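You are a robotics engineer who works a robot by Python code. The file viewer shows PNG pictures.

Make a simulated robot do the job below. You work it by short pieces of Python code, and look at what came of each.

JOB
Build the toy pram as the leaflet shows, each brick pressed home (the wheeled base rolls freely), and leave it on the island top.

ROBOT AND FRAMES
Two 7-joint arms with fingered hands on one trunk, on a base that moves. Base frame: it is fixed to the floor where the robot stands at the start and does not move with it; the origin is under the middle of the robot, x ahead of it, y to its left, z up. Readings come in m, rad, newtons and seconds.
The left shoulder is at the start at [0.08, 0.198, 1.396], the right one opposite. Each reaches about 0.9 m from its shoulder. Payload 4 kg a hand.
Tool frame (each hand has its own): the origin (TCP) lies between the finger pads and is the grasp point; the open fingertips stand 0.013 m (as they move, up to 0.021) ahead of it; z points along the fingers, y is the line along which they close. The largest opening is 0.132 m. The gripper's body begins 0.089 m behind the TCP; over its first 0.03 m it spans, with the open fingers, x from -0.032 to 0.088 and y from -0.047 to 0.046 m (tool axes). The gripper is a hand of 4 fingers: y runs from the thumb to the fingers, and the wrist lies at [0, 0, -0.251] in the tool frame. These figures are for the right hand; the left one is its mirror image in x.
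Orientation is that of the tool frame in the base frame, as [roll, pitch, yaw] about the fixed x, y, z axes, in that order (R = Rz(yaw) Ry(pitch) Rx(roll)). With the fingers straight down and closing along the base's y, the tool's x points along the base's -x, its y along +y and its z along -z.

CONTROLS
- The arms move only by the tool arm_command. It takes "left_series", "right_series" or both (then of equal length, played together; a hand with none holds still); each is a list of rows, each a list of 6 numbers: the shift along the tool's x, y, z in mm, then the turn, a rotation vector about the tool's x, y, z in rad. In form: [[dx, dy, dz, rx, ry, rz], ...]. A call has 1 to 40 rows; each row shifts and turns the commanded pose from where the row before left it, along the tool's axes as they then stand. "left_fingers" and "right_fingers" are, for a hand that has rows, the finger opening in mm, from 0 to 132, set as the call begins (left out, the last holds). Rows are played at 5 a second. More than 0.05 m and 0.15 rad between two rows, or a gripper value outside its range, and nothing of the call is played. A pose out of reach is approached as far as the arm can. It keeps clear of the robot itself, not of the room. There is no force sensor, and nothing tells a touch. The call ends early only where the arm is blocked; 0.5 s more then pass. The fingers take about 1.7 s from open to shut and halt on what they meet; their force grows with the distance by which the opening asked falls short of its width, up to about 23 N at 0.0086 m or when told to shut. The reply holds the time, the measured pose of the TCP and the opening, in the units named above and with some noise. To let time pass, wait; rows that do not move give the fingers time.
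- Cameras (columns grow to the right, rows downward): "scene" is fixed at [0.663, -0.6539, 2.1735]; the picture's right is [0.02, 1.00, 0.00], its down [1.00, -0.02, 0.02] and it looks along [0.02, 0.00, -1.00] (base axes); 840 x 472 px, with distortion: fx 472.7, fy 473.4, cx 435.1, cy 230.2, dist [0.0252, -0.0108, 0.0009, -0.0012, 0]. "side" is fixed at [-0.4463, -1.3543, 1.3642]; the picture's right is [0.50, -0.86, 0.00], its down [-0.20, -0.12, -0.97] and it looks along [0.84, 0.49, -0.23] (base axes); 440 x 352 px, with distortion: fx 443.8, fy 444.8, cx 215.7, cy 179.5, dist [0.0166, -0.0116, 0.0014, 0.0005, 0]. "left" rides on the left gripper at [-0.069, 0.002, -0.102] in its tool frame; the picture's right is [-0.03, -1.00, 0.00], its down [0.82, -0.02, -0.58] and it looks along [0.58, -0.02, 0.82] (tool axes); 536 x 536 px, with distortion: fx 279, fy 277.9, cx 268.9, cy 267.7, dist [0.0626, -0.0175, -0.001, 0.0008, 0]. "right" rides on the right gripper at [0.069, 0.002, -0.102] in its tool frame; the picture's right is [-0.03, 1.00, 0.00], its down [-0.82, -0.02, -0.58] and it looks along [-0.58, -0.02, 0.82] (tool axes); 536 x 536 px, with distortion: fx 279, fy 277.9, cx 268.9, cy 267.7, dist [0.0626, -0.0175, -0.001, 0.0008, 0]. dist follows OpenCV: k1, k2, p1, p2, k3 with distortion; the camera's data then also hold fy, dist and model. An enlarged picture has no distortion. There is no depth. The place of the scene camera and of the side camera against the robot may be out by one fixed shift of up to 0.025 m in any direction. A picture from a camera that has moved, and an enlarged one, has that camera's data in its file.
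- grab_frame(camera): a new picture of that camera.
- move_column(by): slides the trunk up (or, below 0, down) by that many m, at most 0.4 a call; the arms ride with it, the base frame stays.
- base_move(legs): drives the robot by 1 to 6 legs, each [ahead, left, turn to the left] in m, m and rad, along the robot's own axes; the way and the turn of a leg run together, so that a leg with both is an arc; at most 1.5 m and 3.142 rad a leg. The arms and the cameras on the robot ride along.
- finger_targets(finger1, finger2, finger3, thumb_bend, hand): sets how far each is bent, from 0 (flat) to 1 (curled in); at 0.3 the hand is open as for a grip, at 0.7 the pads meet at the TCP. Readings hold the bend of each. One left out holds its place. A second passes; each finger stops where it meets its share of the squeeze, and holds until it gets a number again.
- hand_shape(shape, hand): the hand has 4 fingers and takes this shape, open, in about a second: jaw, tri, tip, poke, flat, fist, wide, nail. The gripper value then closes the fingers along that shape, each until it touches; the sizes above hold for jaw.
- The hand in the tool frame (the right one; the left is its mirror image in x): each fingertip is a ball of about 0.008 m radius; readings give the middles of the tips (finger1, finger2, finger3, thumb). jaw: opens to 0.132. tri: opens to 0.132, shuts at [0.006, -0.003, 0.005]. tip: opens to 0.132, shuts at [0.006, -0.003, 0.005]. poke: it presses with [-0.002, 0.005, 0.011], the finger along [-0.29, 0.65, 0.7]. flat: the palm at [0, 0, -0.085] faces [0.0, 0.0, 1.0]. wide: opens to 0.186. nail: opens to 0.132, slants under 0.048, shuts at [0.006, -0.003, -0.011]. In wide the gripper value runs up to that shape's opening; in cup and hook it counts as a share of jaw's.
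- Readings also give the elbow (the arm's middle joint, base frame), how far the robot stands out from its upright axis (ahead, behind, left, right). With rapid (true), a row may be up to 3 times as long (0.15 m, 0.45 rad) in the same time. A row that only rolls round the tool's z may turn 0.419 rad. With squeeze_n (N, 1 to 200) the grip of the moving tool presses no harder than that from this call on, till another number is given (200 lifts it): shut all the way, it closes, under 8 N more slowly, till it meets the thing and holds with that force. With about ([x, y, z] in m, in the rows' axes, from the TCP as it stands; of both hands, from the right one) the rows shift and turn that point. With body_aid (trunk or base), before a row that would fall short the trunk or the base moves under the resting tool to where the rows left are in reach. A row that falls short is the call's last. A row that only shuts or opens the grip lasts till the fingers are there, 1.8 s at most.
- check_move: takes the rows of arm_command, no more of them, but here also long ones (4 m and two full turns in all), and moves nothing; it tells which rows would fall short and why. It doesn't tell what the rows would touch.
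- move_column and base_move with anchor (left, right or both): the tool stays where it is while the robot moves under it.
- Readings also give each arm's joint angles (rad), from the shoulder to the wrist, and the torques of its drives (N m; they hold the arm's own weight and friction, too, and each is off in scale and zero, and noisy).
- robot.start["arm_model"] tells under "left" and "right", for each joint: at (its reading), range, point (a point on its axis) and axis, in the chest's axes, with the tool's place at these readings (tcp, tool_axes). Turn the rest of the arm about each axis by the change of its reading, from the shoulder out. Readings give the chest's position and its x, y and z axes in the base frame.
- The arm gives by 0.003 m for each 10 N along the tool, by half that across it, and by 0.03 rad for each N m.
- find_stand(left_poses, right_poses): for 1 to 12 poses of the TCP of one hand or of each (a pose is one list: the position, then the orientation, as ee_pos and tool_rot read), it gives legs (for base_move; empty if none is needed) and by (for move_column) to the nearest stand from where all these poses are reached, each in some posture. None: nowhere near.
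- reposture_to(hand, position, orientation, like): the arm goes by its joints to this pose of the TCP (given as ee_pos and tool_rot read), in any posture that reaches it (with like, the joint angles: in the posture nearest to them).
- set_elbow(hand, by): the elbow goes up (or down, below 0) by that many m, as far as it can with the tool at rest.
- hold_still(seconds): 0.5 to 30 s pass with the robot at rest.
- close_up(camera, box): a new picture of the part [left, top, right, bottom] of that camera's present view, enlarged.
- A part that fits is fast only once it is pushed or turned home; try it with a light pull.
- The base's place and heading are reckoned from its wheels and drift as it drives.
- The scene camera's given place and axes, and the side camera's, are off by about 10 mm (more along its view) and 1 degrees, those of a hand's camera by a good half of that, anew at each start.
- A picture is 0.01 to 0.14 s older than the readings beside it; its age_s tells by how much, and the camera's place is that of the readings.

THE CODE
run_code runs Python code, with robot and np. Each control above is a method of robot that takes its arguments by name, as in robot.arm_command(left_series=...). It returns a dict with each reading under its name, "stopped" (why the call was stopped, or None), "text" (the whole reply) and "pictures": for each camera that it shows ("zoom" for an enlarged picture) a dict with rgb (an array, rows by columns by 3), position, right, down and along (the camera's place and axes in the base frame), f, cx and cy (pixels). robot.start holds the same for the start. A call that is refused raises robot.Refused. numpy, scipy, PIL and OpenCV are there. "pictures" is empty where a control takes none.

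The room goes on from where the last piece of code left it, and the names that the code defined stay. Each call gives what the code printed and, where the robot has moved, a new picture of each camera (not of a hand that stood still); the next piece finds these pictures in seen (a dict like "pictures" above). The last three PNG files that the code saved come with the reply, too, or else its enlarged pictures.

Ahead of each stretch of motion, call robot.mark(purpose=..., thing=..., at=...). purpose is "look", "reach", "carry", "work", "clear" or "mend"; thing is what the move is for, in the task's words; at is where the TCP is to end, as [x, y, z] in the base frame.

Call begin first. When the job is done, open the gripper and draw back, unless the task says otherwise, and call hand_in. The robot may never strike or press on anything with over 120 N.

Request:
begin()

```text
The code runs in /workdir/runs/start0.
time_s: 0.0
left_ee_pos: [0.6338, -0.0481, 1.0808]
left_tool_rot: [3.138, 0.0, 3.141]
left_opening: 0.1321
left_shape: jaw
left_bend: [0.3, 0.3, 0.3, 0.3]
left_fingertips: [[-0.0179, 0.0738, 0.0054], [0.0182, 0.0739, 0.0049], [0.0179, -0.0739, 0.0051], [-0.0172, -0.0746, 0.0047]]
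left_joint angles: [-0.419, 0.916, 0.297, 0.689, 2.197, 2.447, -2.096]
left_joint torques: [0.28, 21.78, 14.61, 8.92, 0.35, -0.17, 0.2]
left_elbow: [0.3609, 0.0772, 1.2682]
right_ee_pos: [0.3403, -0.3083, 0.9871]
right_tool_rot: [3.139, 0.001, 3.141]
right_opening: 0.132
right_shape: jaw
right_bend: [0.3, 0.3, 0.3, 0.3]
right_fingertips: [[0.0183, 0.0737, 0.0052], [-0.0182, 0.0734, 0.0047], [-0.018, -0.0738, 0.0047], [0.0184, -0.0743, 0.0053]]
right_joint angles: [0.401, -0.735, 1.175, 1.595, 1.936, 2.765, -0.037]
right_joint torques: [-0.03, 4.65, 10.13, 6.77, 0.03, -0.08, 0.05]
right_elbow: [0.0737, -0.1933, 1.1368]
trunk travel left (down, up): [-0.805, 0.035]
robot x, y, heading: [0.001, 0.0035, 0.001]
stands out: [0.729, 0.275, 0.286, 0.391]
chest position: [0.0018, -0.0027, 1.3954]
chest axes: [[1.0, 0.0, -0.0023], [0.0, 1.0, 0.001], [0.0023, -0.001, 1.0]]
at 0 s; pictures: scene, right, left, side
```

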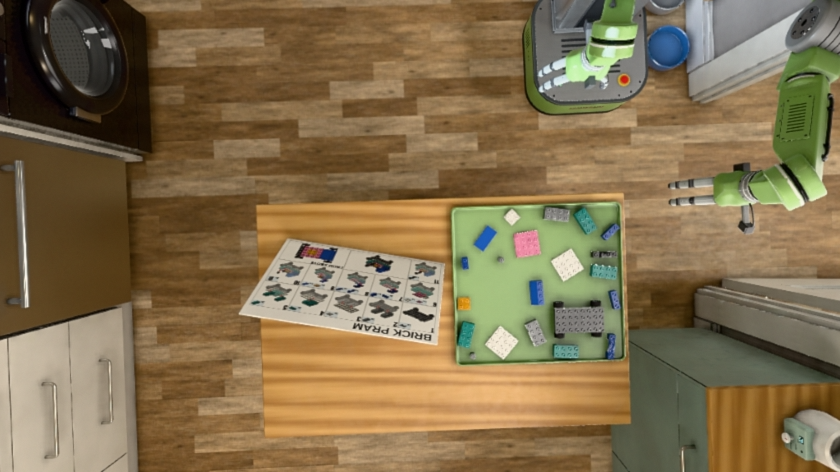

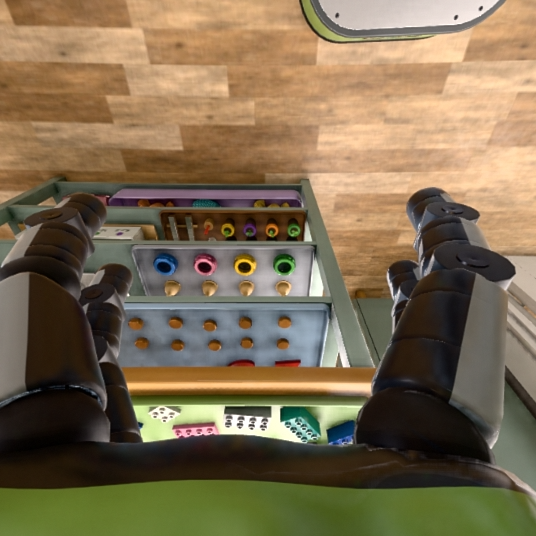

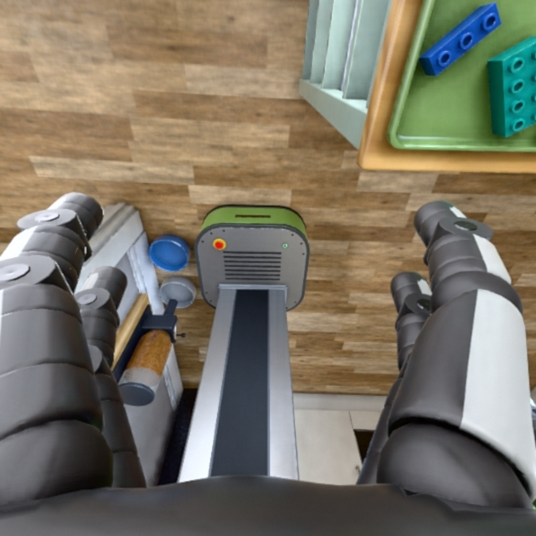

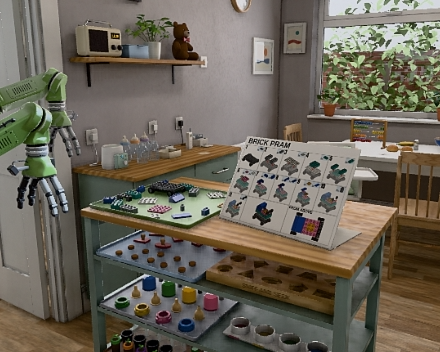

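```python
import json
print({k:(v if k not in('pictures','arm_model','text') else '...') for k,v in robot.start.items()})
print(robot.start['arm_model'])
for k,p in robot.start['pictures'].items():
    print(k,{a:b for a,b in p.items() if a!='rgb'})
r=robot.close_up(camera='side',box=[215,130,365,250])
r2=robot.close_up(camera='scene',box=[235,225,455,355])
r3=robot.close_up(camera='scene',box=[445,195,635,370])
for q in (r,r2,r3):
    print(q['pictures'].keys()); p=q['pictures']['zoom']; print(p['rgb'].shape,{a:b for a,b in p.items() if a!='rgb'})
```

```text
{'stopped': None, 'text': '...', 'time_s': 0.0, 'left_ee_pos': [0.6338, -0.0481, 1.0808], 'left_tool_rot': [3.138, 0.0, 3.141], 'left_opening': 0.1321, 'left_shape': 'jaw', 'left_bend': [0.3, 0.3, 0.3, 0.3], 'left_fingertips': [[-0.0179, 0.0738, 0.0054], [0.0182, 0.0739, 0.0049], [0.0179, -0.0739, 0.0051], [-0.0172, -0.0746, 0.0047]], 'left_joint angles': [-0.419, 0.916, 0.297, 0.689, 2.197, 2.447, -2.096], 'left_joint torques': [0.28, 21.78, 14.61, 8.92, 0.35, -0.17, 0.2], 'left_elbow': [0.3609, 0.0772, 1.2682], 'right_ee_pos': [0.3403, -0.3083, 0.9871], 'right_tool_rot': [3.139, 0.001, 3.141], 'right_opening': 0.132, 'right_shape': 'jaw', 'right_bend': [0.3, 0.3, 0.3, 0.3], 'right_fingertips': [[0.0183, 0.0737, 0.0052], [-0.0182, 0.0734, 0.0047], [-0.018, -0.0738, 0.0047], [0.0184, -0.0743, 0.0053]], 'right_joint angles': [0.401, -0.735, 1.175, 1.595, 1.936, 2.765, -0.037], 'right_joint torques': [-0.03, 4.65, 10.13, 6.77, 0.03, -0.08, 0.05], 'right_elbow': [0.0737, -0.1933, 1.1368], 'trunk travel left (down, up)': [-0.805, 0.035], 'robot x, y, heading': [0.001, 0.0035, 0.001], 'stands out': [0.729, 0.275, 0.286, 0.391], 'chest position': [0.0018, -0.0027, 1.3954], 'chest axes': [[1.0, 0.0, -0.0023], [0.0, 1.0,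 0.001], [0.0023, -0.001, 1.0]], 'pictures': '...', 'arm_model': '...'}
{'left': {'at': [-0.41905, 0.917, 0.2974, 0.68923, 2.19737, 2.44608, -2.09562], 'range': [[-1.8675, 1.8675], [-1.15192, 2.16421], [-0.45379, 1.65806], [0.03491, 2.56563], [-2.86234, 2.86234], [-2.86234, 2.86234], [-3.00197, 3.00197]], 'point': [[0.0766, 0.199, 0.1002], [0.0768, 0.1989, 0.0001], [0.1988, 0.1446, -0.1017], [0.3541, 0.0754, -0.1261], [0.4492, 0.0331, -0.128], [0.6282, -0.0467, -0.0597], [0.6284, -0.0467, -0.1297]], 'axis': [[-0.0023, 0.001, 1.0], [-0.4068, -0.9135, 0.0], [-0.4068, -0.9135, 0.0], [-0.4068, -0.9135, 0.0], [-0.8626, 0.3842, -0.3291], [-0.4358, 0.7499, 0.4978], [-0.0037, 0.0011, 1.0]], 'slides': [False, False, False, False, False, False, False], 'tcp': [0.6291, -0.0469, -0.3111], 'tool_axes': [[-1.0, -0.0001, -0.0037], [-0.0001, 1.0, -0.001], [0.0037, -0.0011, -1.0]]}, 'right': {'at': [0.40195, -0.73443, 1.1753, 1.59488, 1.93627, 2.76408, -0.03683], 'range': [[-1.8675, 1.8675], [-1.15192, 2.16421], [-0.45379, 1.65806], [0.03491, 2.56563], [-2.86234, 2.86234], [-2.86234, 2.86234], [-3.00197, 3.00197]], 'point': [[0.0766, -0.1961, 0.1006], [0.0768, -0.1962, 0.0005], [-0.0265, -0.1523, -0.1244], [0.0697, -0.1932, -0.2607], [0.1649, -0.2336, -0.2489], [0.3354, -0.3061, -0.1554], [0.3357, -0.3062, -0.2254]], 'axis': [[0.0023, -0.001, -1.0], [-0.3912, -0.9203, 0.0], [-0.3912, -0.9203, 0.0], [-0.3912, -0.9203, 0.0], [0.8216, -0.3493, 0.4505], [0.8673, -0.0324, -0.4967], [0.004, -0.0009, -1.0]], 'slides': [False, False, False, False, False, False, False], 'tcp': [0.3364, -0.3063, -0.4067], 'tool_axes': [[-1.0, 0.0001, -0.004], [0.0001, 1.0, -0.0009], [0.004, -0.0009, -1.0]]}}
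scene {'position': array([ 0.663 , -0.6539,  2.1735]), 'right': array([1.810e-02, 9.998e-01, 5.000e-04]), 'down': array([ 0.9997, -0.0181,  0.0183]), 'along': array([ 1.830e-02,  2.000e-04, -9.998e-01]), 'f': 472.7, 'cx': 435.1, 'cy': 230.2, 'fy': 473.4, 'dist': array([ 0.0252, -0.0108,  0.0009, -0.0012,  0.    ]), 'model': 'radial', 'age_s': 0.056}
right {'position': array([ 0.2722, -0.3066,  1.0883]), 'right': array([2.600e-02, 9.997e-01, 2.000e-04]), 'down': array([ 0.8158, -0.0214,  0.5779]), 'along': array([ 0.5777, -0.0148, -0.8161]), 'f': 279.0, 'cx': 268.9, 'cy': 267.7, 'fy': 277.9, 'dist': array([ 0.0626, -0.0175, -0.001 ,  0.0008,  0.    ]), 'model': 'radial', 'age_s': 0.017}
left {'position': array([ 0.7031, -0.0461,  1.1831]), 'right': array([ 2.560e-02, -9.997e-01, -8.000e-04]), 'down': array([-0.8154, -0.0214,  0.5785]), 'along': array([-0.5783, -0.0142, -0.8157]), 'f': 279.0, 'cx': 268.9, 'cy': 267.7, 'fy': 277.9, 'dist': array([ 0.0626, -0.0175, -0.001 ,  0.0008,  0.    ]), 'model': 'radial', 'age_s': 0.023}
side {'position': array([-0.4463, -1.3543,  1.3642]), 'right': array([ 0.5044, -0.8635,  0.    ]), 'down': array([-0.2017, -0.1178, -0.9723]), 'along': array([ 0.8396,  0.4904, -0.2336]), 'f': 443.8, 'cx': 215.7, 'cy': 179.5, 'fy': 444.8, 'dist': array([ 0.0166, -0.0116,  0.0014,  0.0005,  0.    ]), 'model': 'radial', 'age_s': 0.057}
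dict_keys(['zoom'])
(351, 440, 3) {'position': array([-0.4463, -1.3543,  1.3642]), 'right': array([ 0.5044, -0.8635,  0.    ]), 'down': array([-0.2017, -0.1178, -0.9723]), 'along': array([ 0.8396,  0.4904, -0.2336]), 'f': 1300.3, 'cx': 2.7, 'cy': 144.7, 'age_s': 0.057}
dict_keys(['zoom'])
(475, 840, 3) {'position': array([ 0.663 , -0.6539,  2.1735]), 'right': array([1.810e-02, 9.998e-01, 5.000e-04]), 'down': array([ 0.9997, -0.0181,  0.0183]), 'along': array([ 1.830e-02,  2.000e-04, -9.998e-01]), 'f': 1731.4, 'cx': 747.9, 'cy': 19.1, 'age_s': 0.056}
dict_keys(['zoom'])
(475, 840, 3) {'position': array([ 0.663 , -0.6539,  2.1735]), 'right': array([1.810e-02, 9.998e-01, 5.000e-04]), 'down': array([ 0.9997, -0.0181,  0.0183]), 'along': array([ 1.830e-02,  2.000e-04, -9.998e-01]), 'f': 1286.5, 'cx': 135.0, 'cy': 95.5, 'age_s': 0.056}
at 0 s; pictures: 002_zoom.png, 003_zoom.png, 004_zoom.png
```

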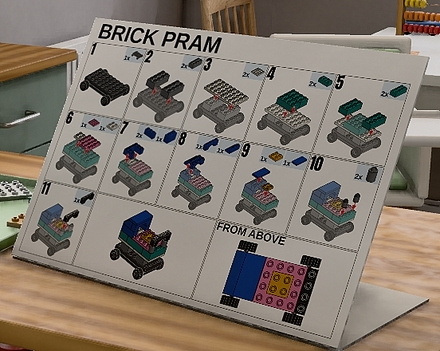

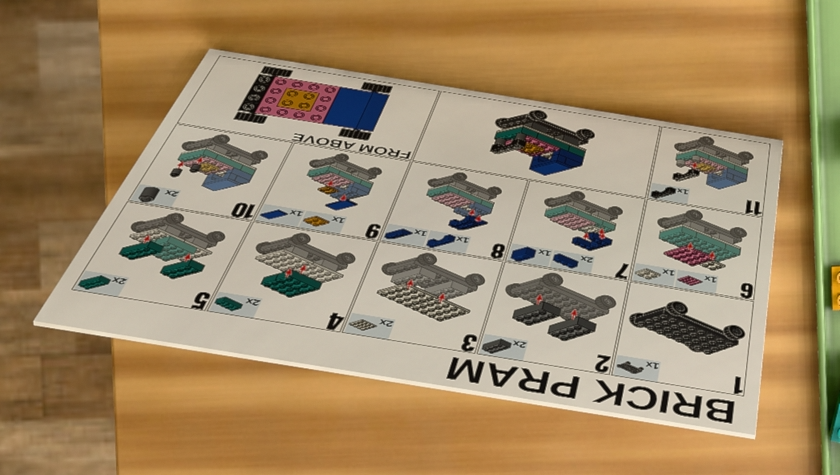

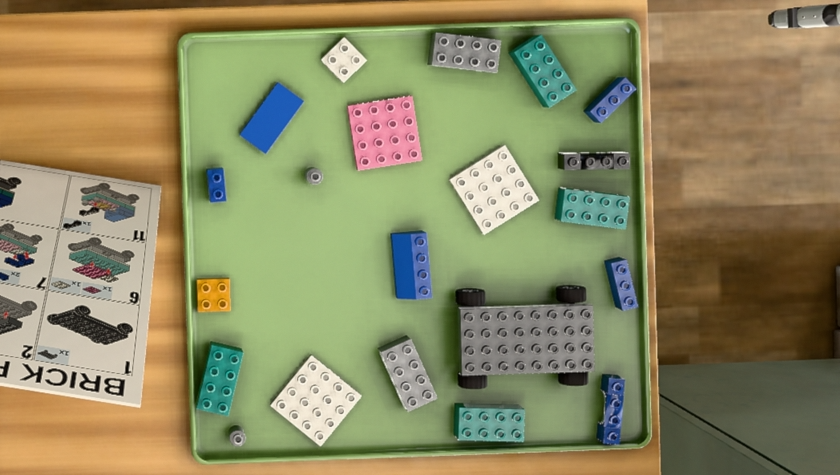

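```python
from PIL import Image
import cv2, os
def zoom(cam,box):
    return robot.close_up(camera=cam,box=[float(b) for b in box])['pictures']['zoom']
def save(a,name,s=1,rot=0):
    if rot: a=np.rot90(a,rot)
    a=np.ascontiguousarray(a)
    if s!=1: a=cv2.resize(a,None,fx=s,fy=s,interpolation=cv2.INTER_CUBIC)
    Image.fromarray(a).save(name)
a=zoom('side',[235,143,235+60,143+48]); save(a['rgb'],'a.png',2.5)
a=zoom('side',[280,148,280+70,148+56]); save(a['rgb'],'b.png',2.5)
a=zoom('scene',[340,270,445,270+59]); save(a['rgb'],'c.png',1.7,2)
print(a['f'], os.getcwd())
```

```text
3788.1 /workdir/runs/start0
at 0 s; pictures: a.png, b.png, c.png
```

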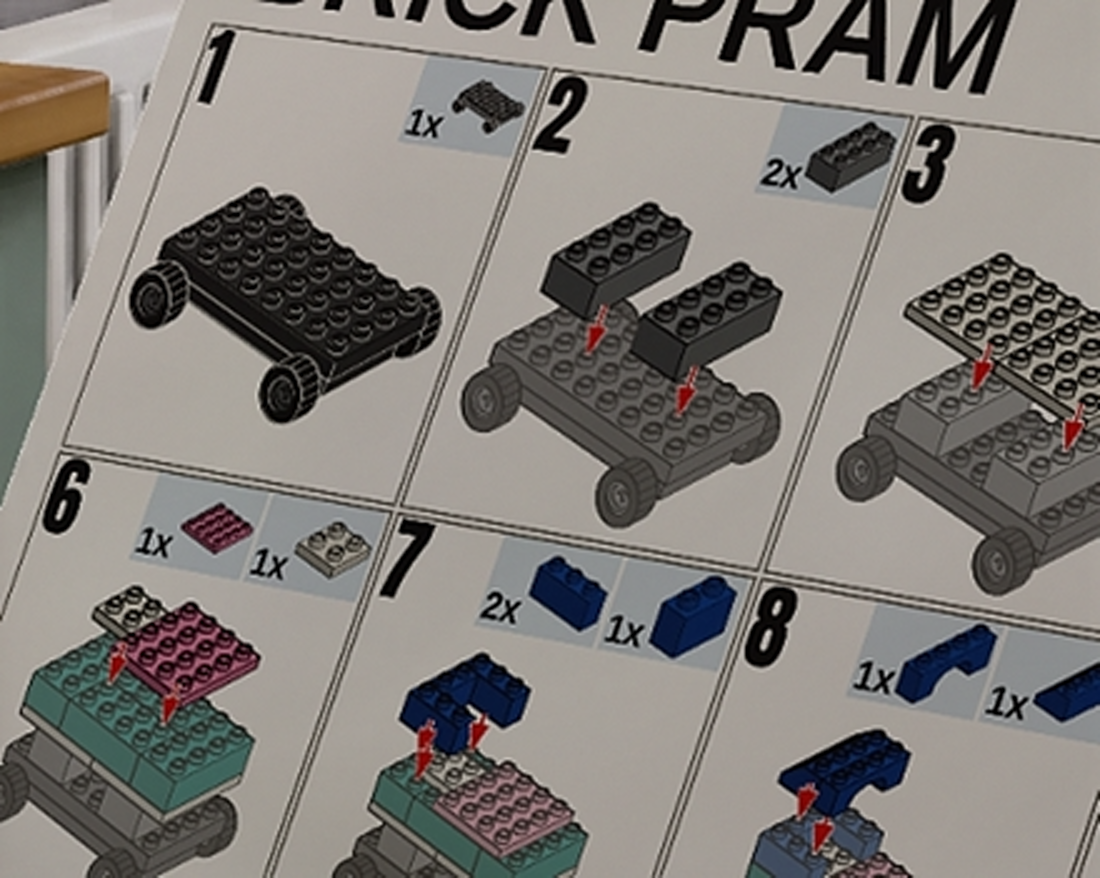

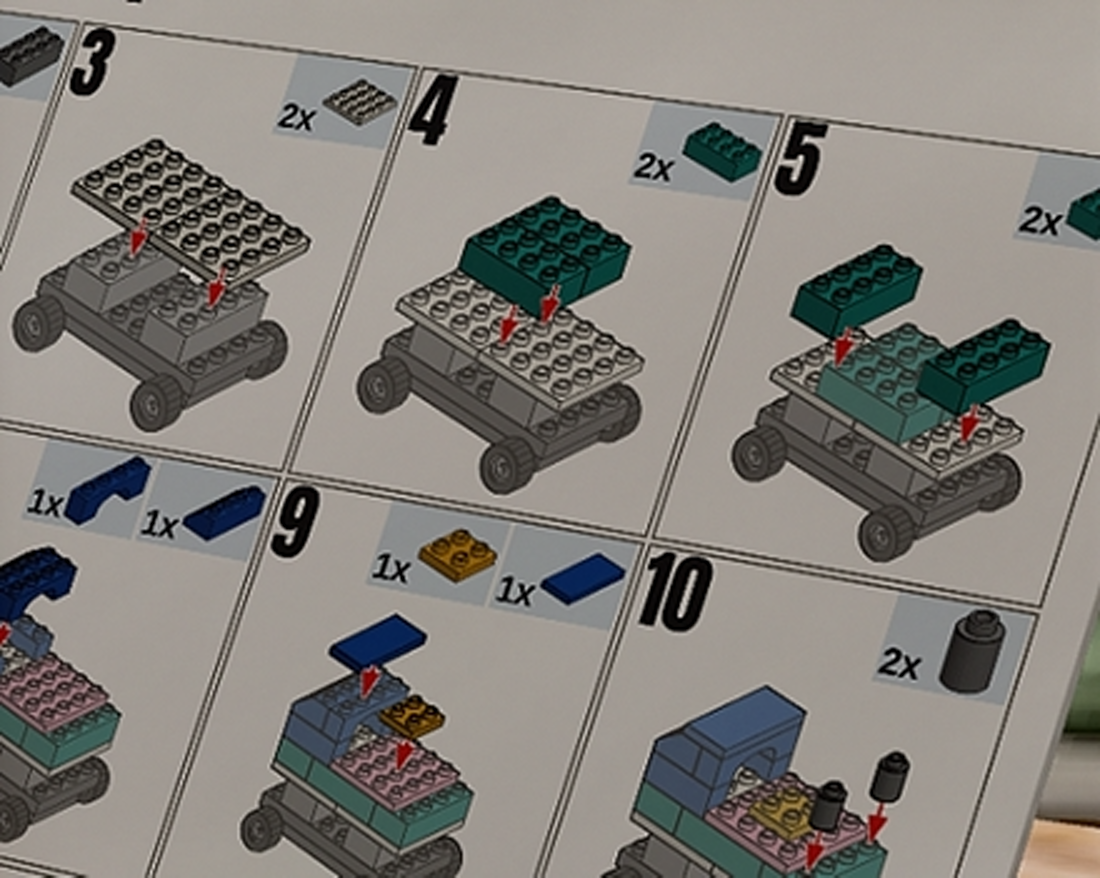

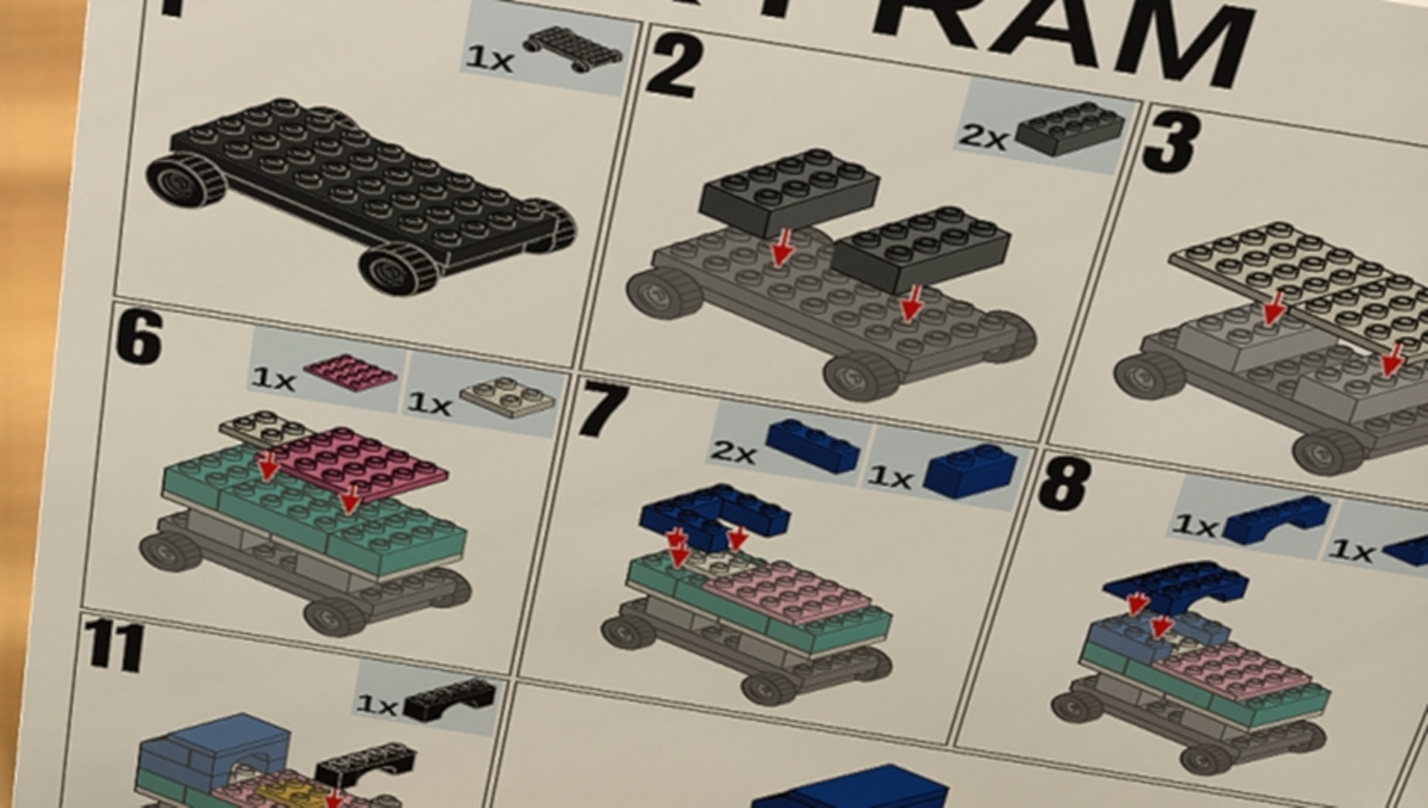

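```python
a=zoom('side',[226,168,226+50,168+40]); save(a['rgb'],'a.png',2.5)
a=zoom('side',[270,172,270+50,172+40]); save(a['rgb'],'b.png',2.5)
a=zoom('side',[220,194,220+60,194+48]); save(a['rgb'],'c.png',2.5)
```

```text
at 0 s; pictures: a.png, b.png, c.png
```

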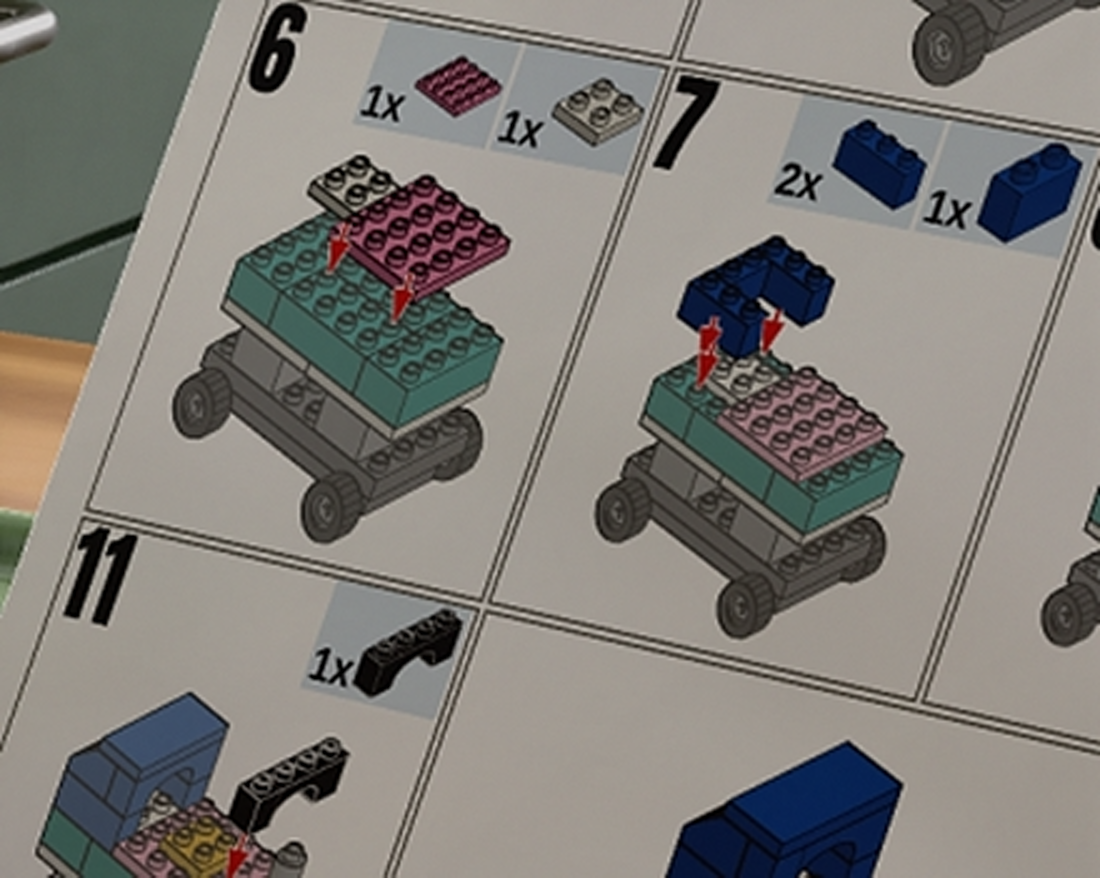

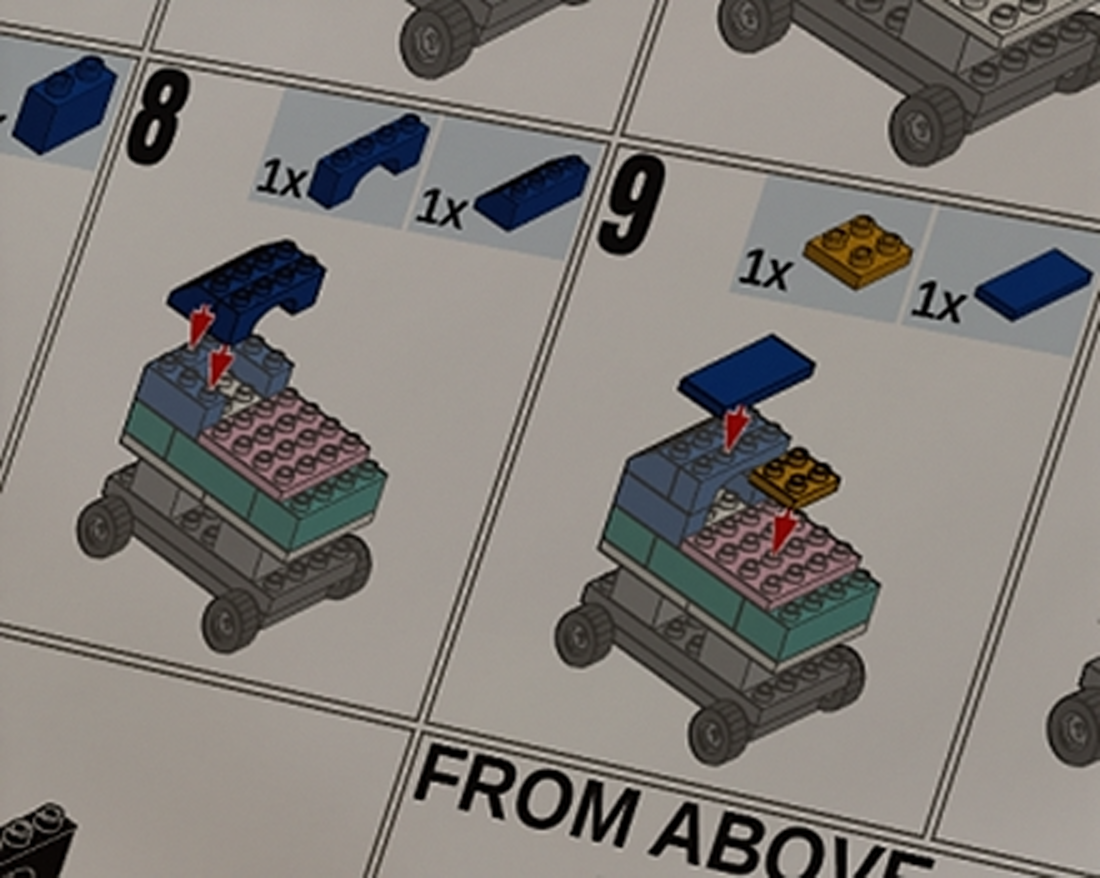

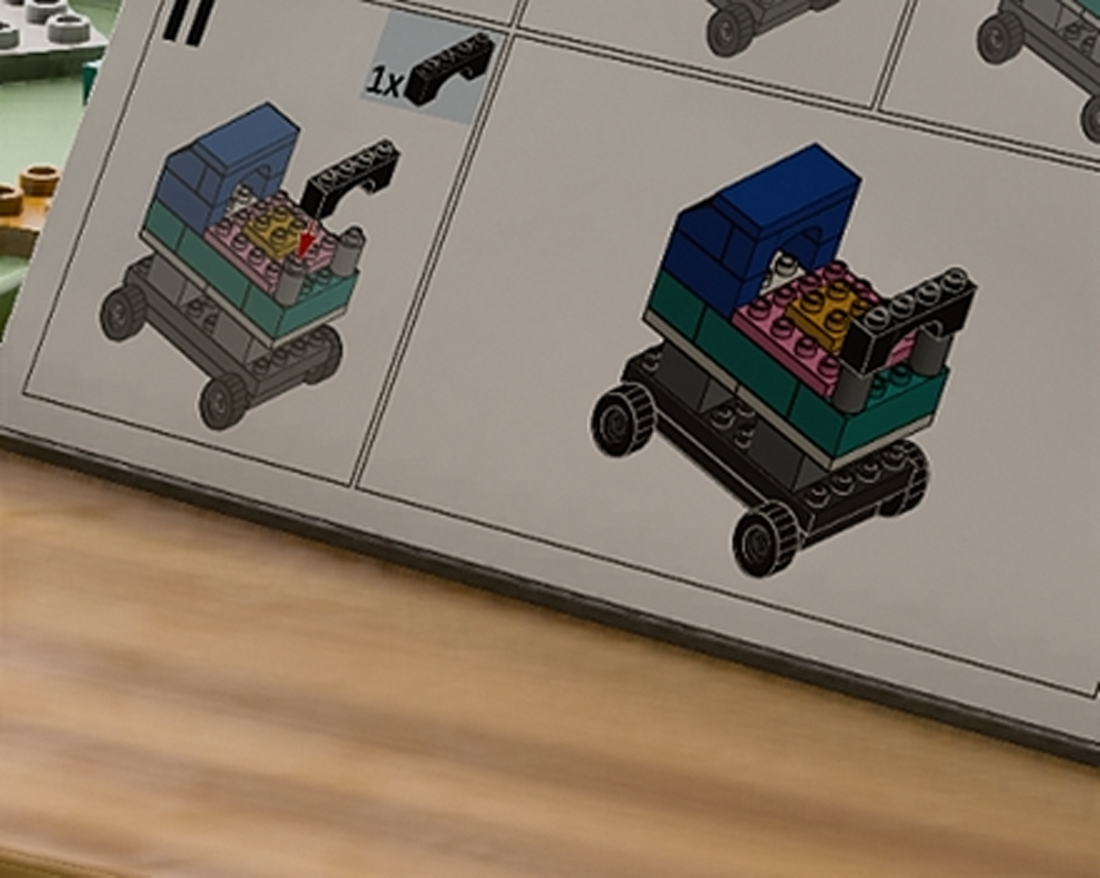

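```python
a=zoom('scene',[285,237,285+64,237+36]); save(a['rgb'],'a.png',1.5,2)
a=zoom('scene',[355,249,355+92,249+52]); save(a['rgb'],'b.png',1.7,2)
a=zoom('scene',[265,255,265+100,255+56]); save(a['rgb'],'c.png',1.7,2)
```

```text
at 0 s; pictures: a.png, b.png, c.png
```

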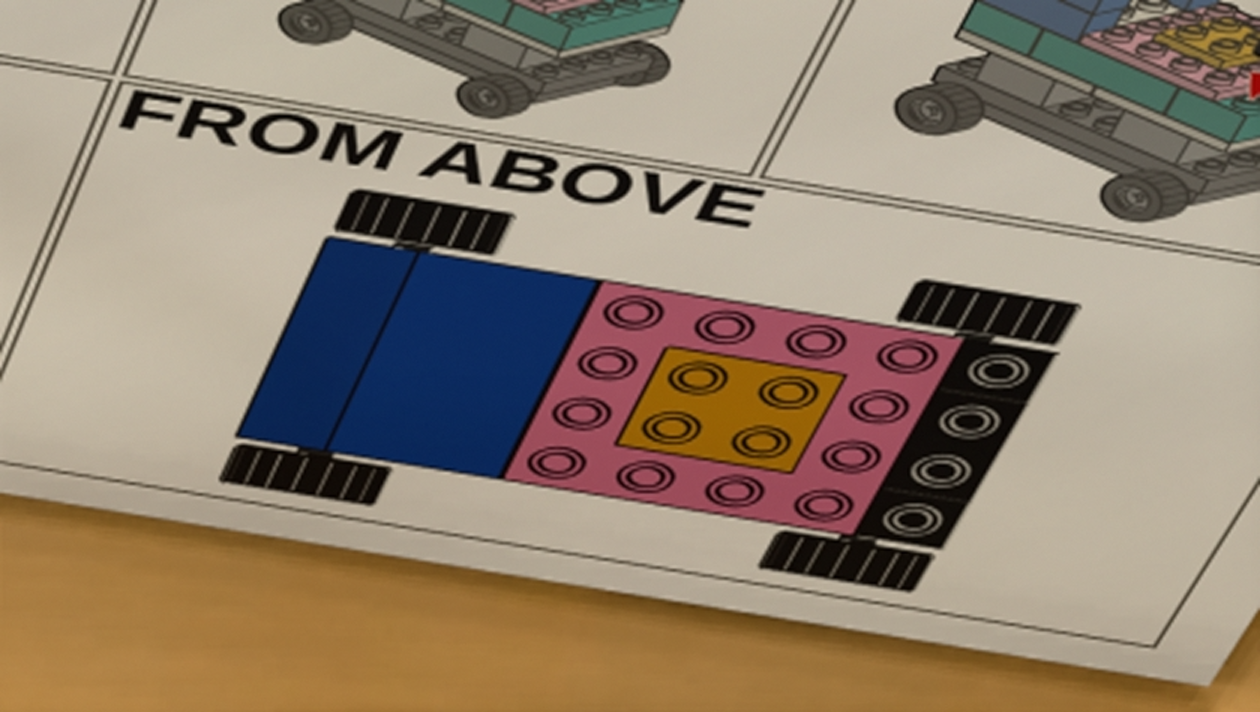

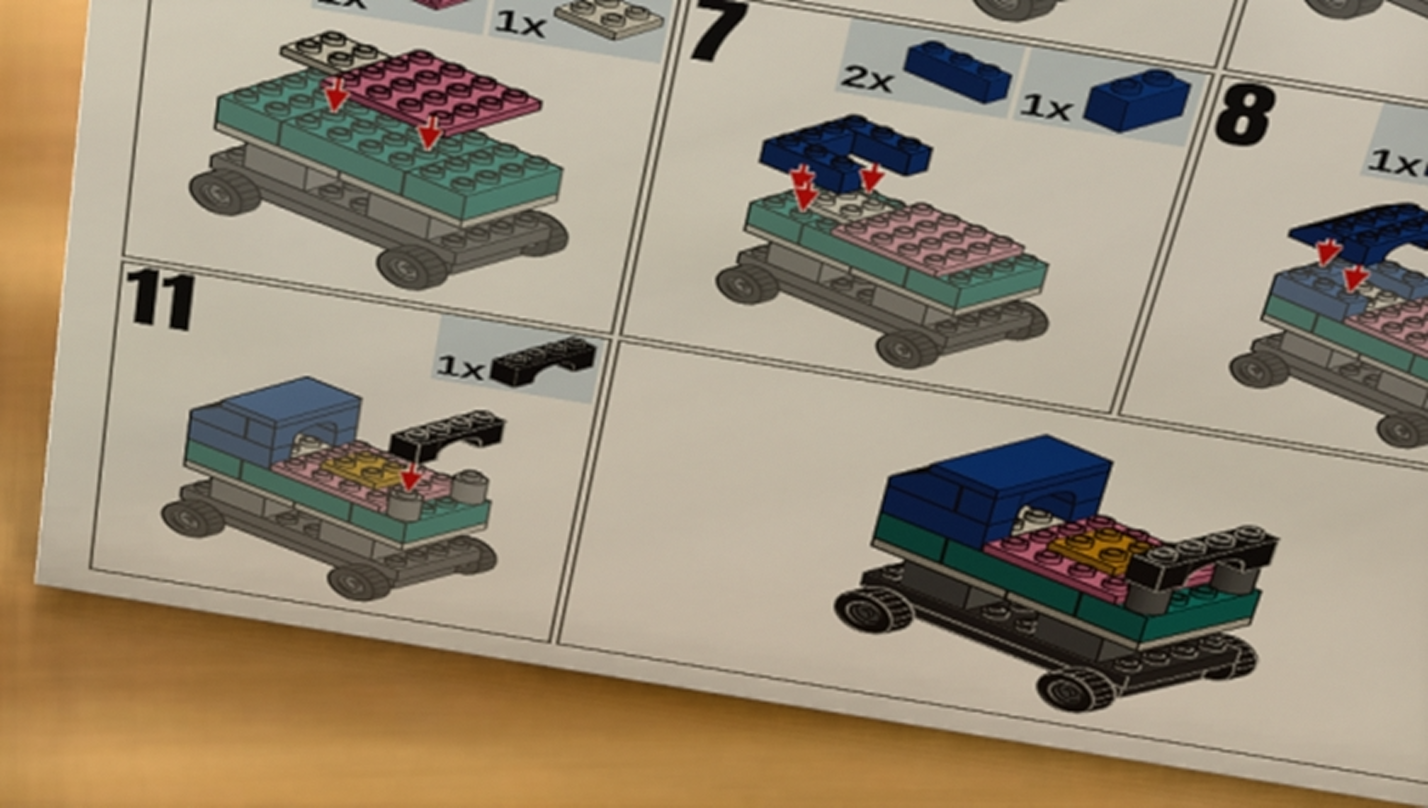

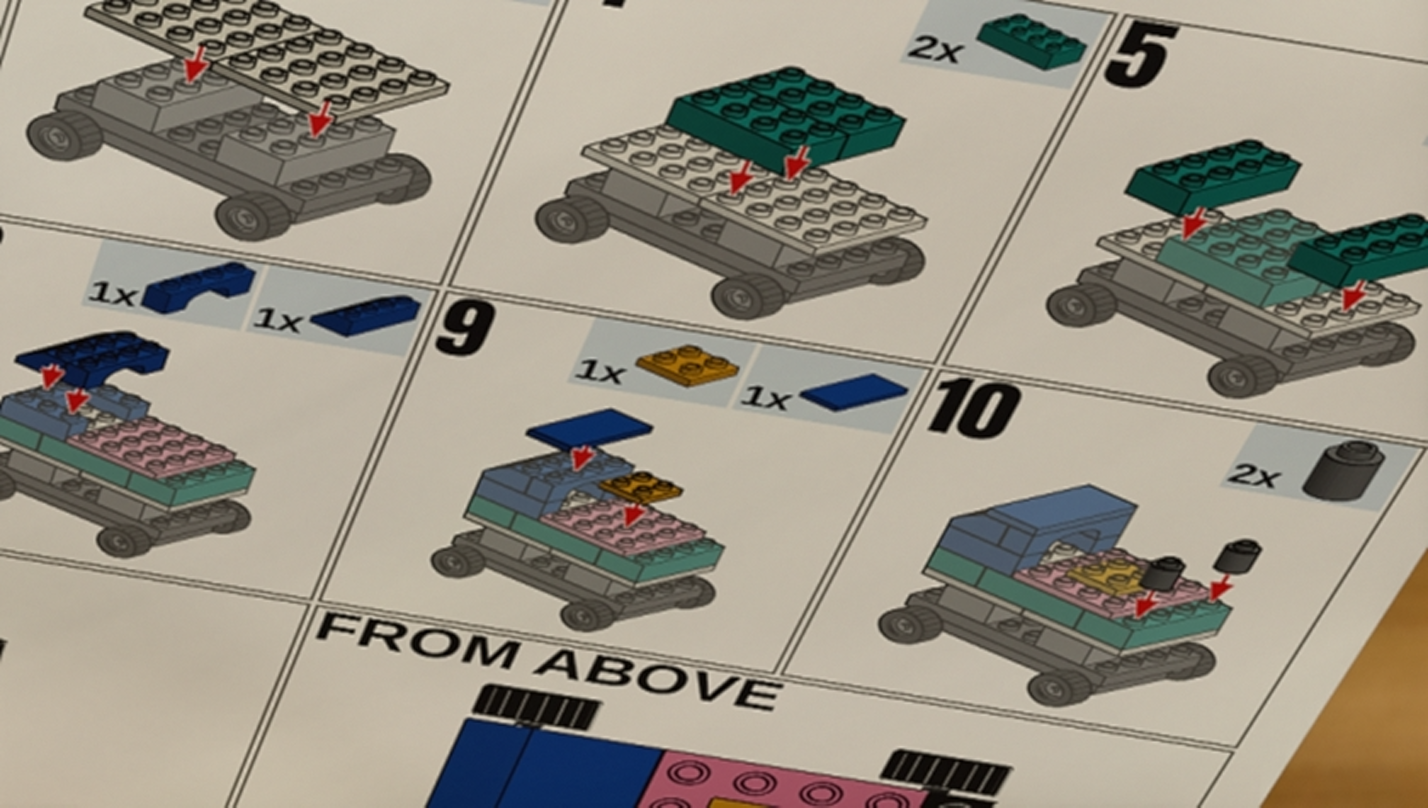

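```python
Z={}
Z['s1']=zoom('scene',[490,285,630,364]); save(Z['s1']['rgb'],'a.png',1.7)
Z['s2']=zoom('scene',[490,200,630,279]); save(Z['s2']['rgb'],'b.png',1.7)
Z['d1']=zoom('side',[150,172,230,236]); save(Z['d1']['rgb'],'c.png',3)
```

```text
at 0 s; pictures: a.png, b.png, c.png
```

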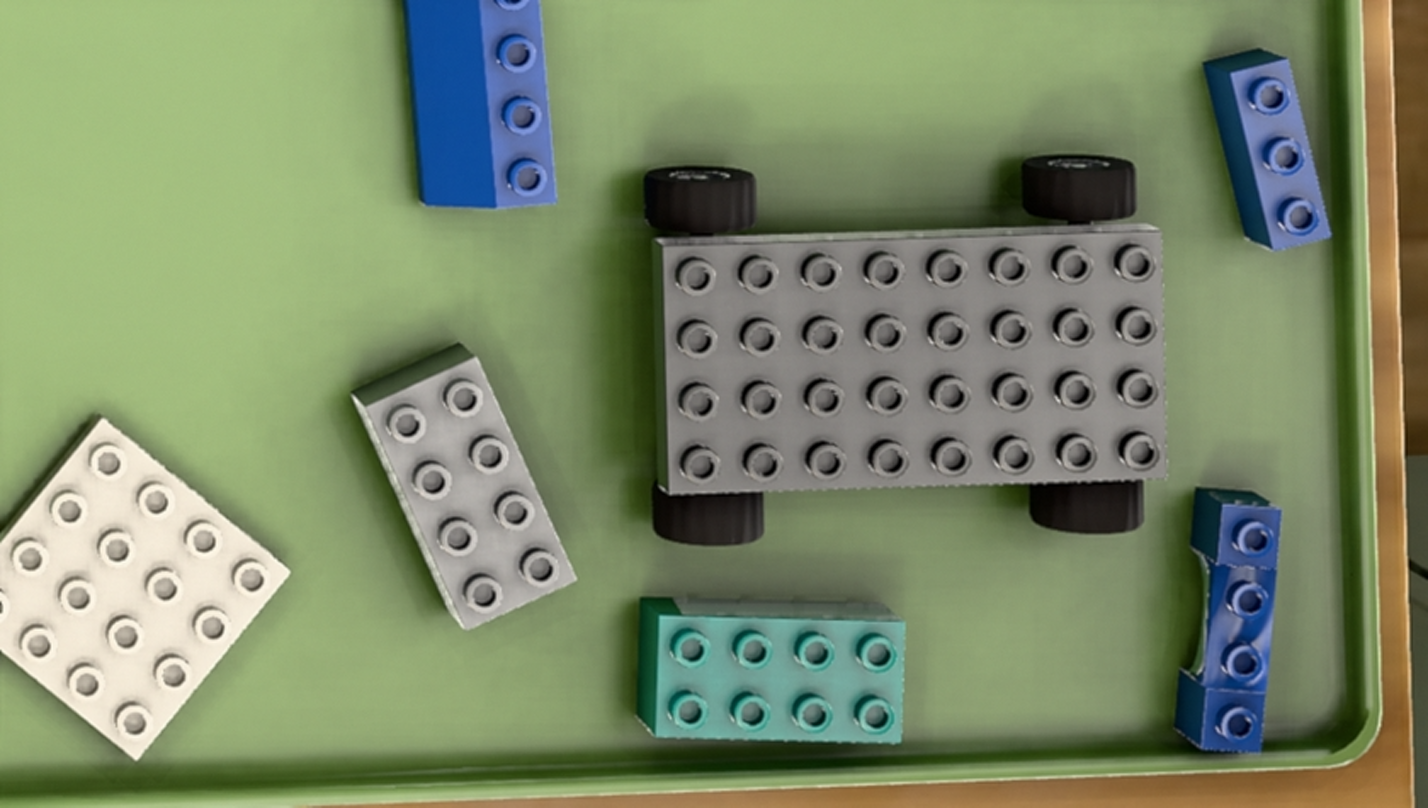

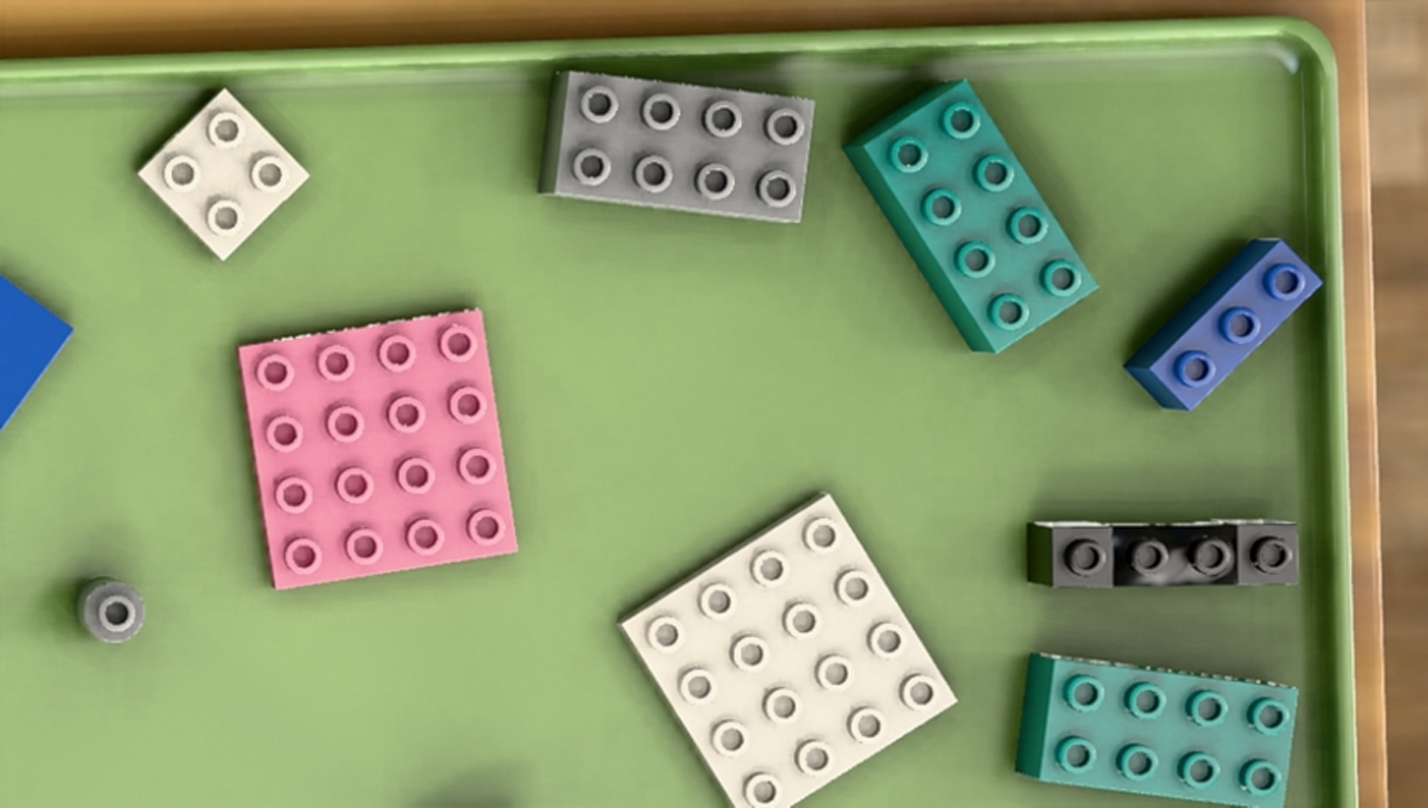

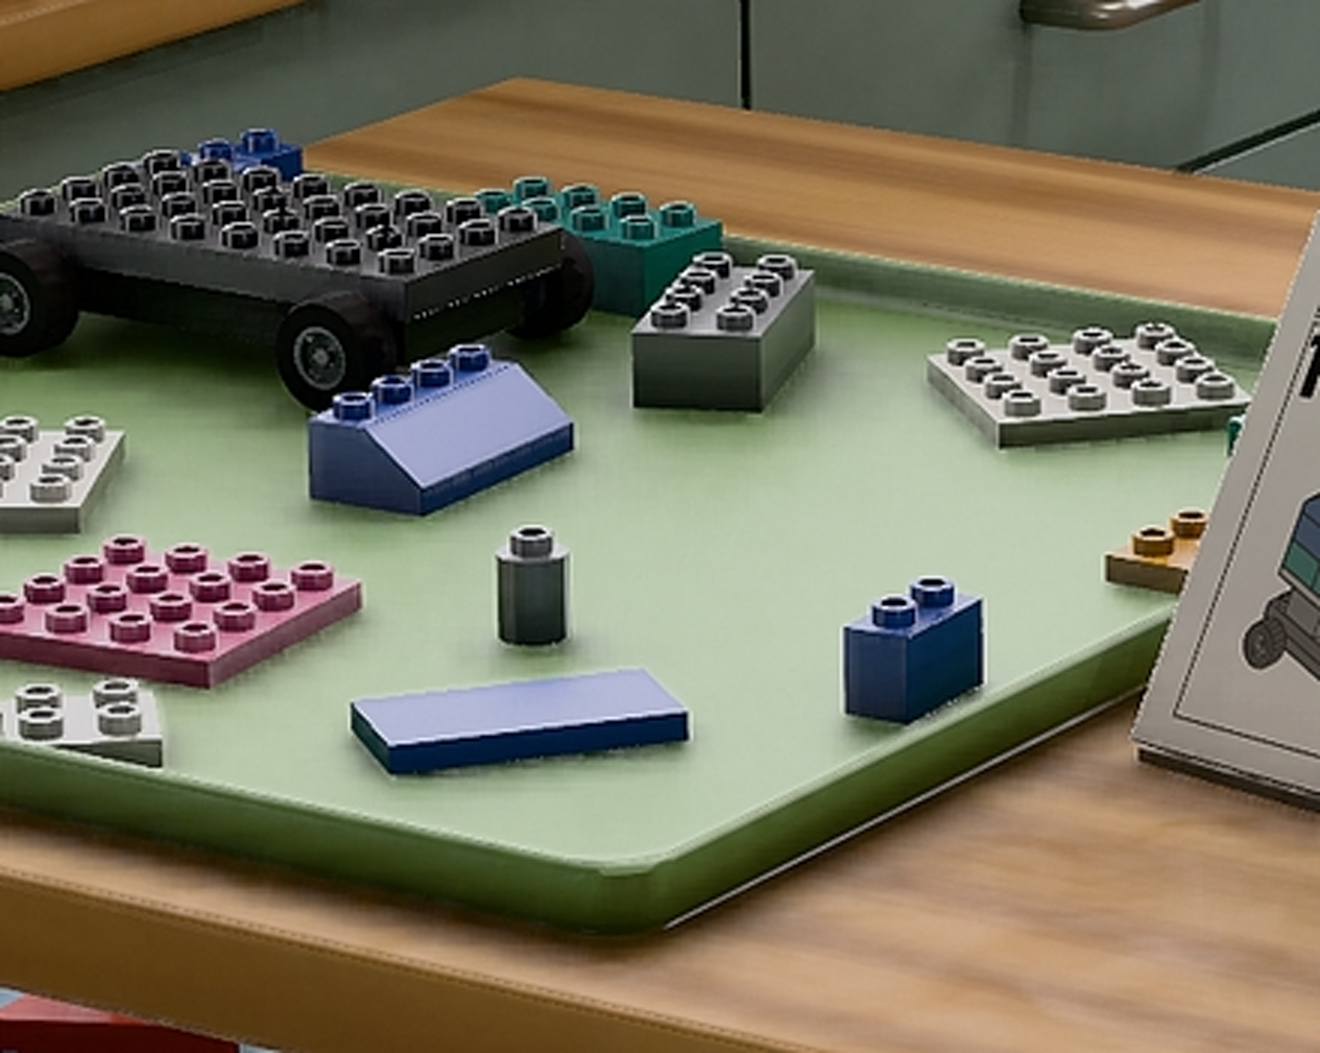

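```python
Z['l1']=zoom('left',[380,0,536,156]); save(Z['l1']['rgb'],'a.png',2)
Z['r1']=zoom('right',[130,350,370,470]); save(Z['r1']['rgb'],'b.png',2.5)
Z['d2']=zoom('side',[78,168,158,232]); save(Z['d2']['rgb'],'c.png',3)
for k,p in Z.items(): print(k,p['rgb'].shape,p['f'],p['cx'],p['cy'],p['position'],p['along'])
```

```text
s1 (475, 840, 3) 2845.5 -329.9 -327.8 [ 0.663  -0.6539  2.1735] [ 1.830e-02  2.000e-04 -9.998e-01]
s2 (475, 840, 3) 2844.2 -330.0 181.2 [ 0.663  -0.6539  2.1735] [ 1.830e-02  2.000e-04 -9.998e-01]
d1 (351, 440, 3) 2438.0 361.1 41.0 [-0.4463 -1.3543  1.3642] [ 0.8396  0.4904 -0.2336]
l1 (536, 536, 3) 1000.1 -378.9 919.0 [ 0.7031 -0.0461  1.1831] [-0.5783 -0.0142 -0.8157]
r1 (536, 536, 3) 632.4 309.6 -48.9 [ 0.2722 -0.3066  1.0883] [ 0.5777 -0.0148 -0.8161]
d2 (351, 440, 3) 2438.0 756.0 62.9 [-0.4463 -1.3543  1.3642] [ 0.8396  0.4904 -0.2336]
at 0 s; pictures: a.png, b.png, c.png
```

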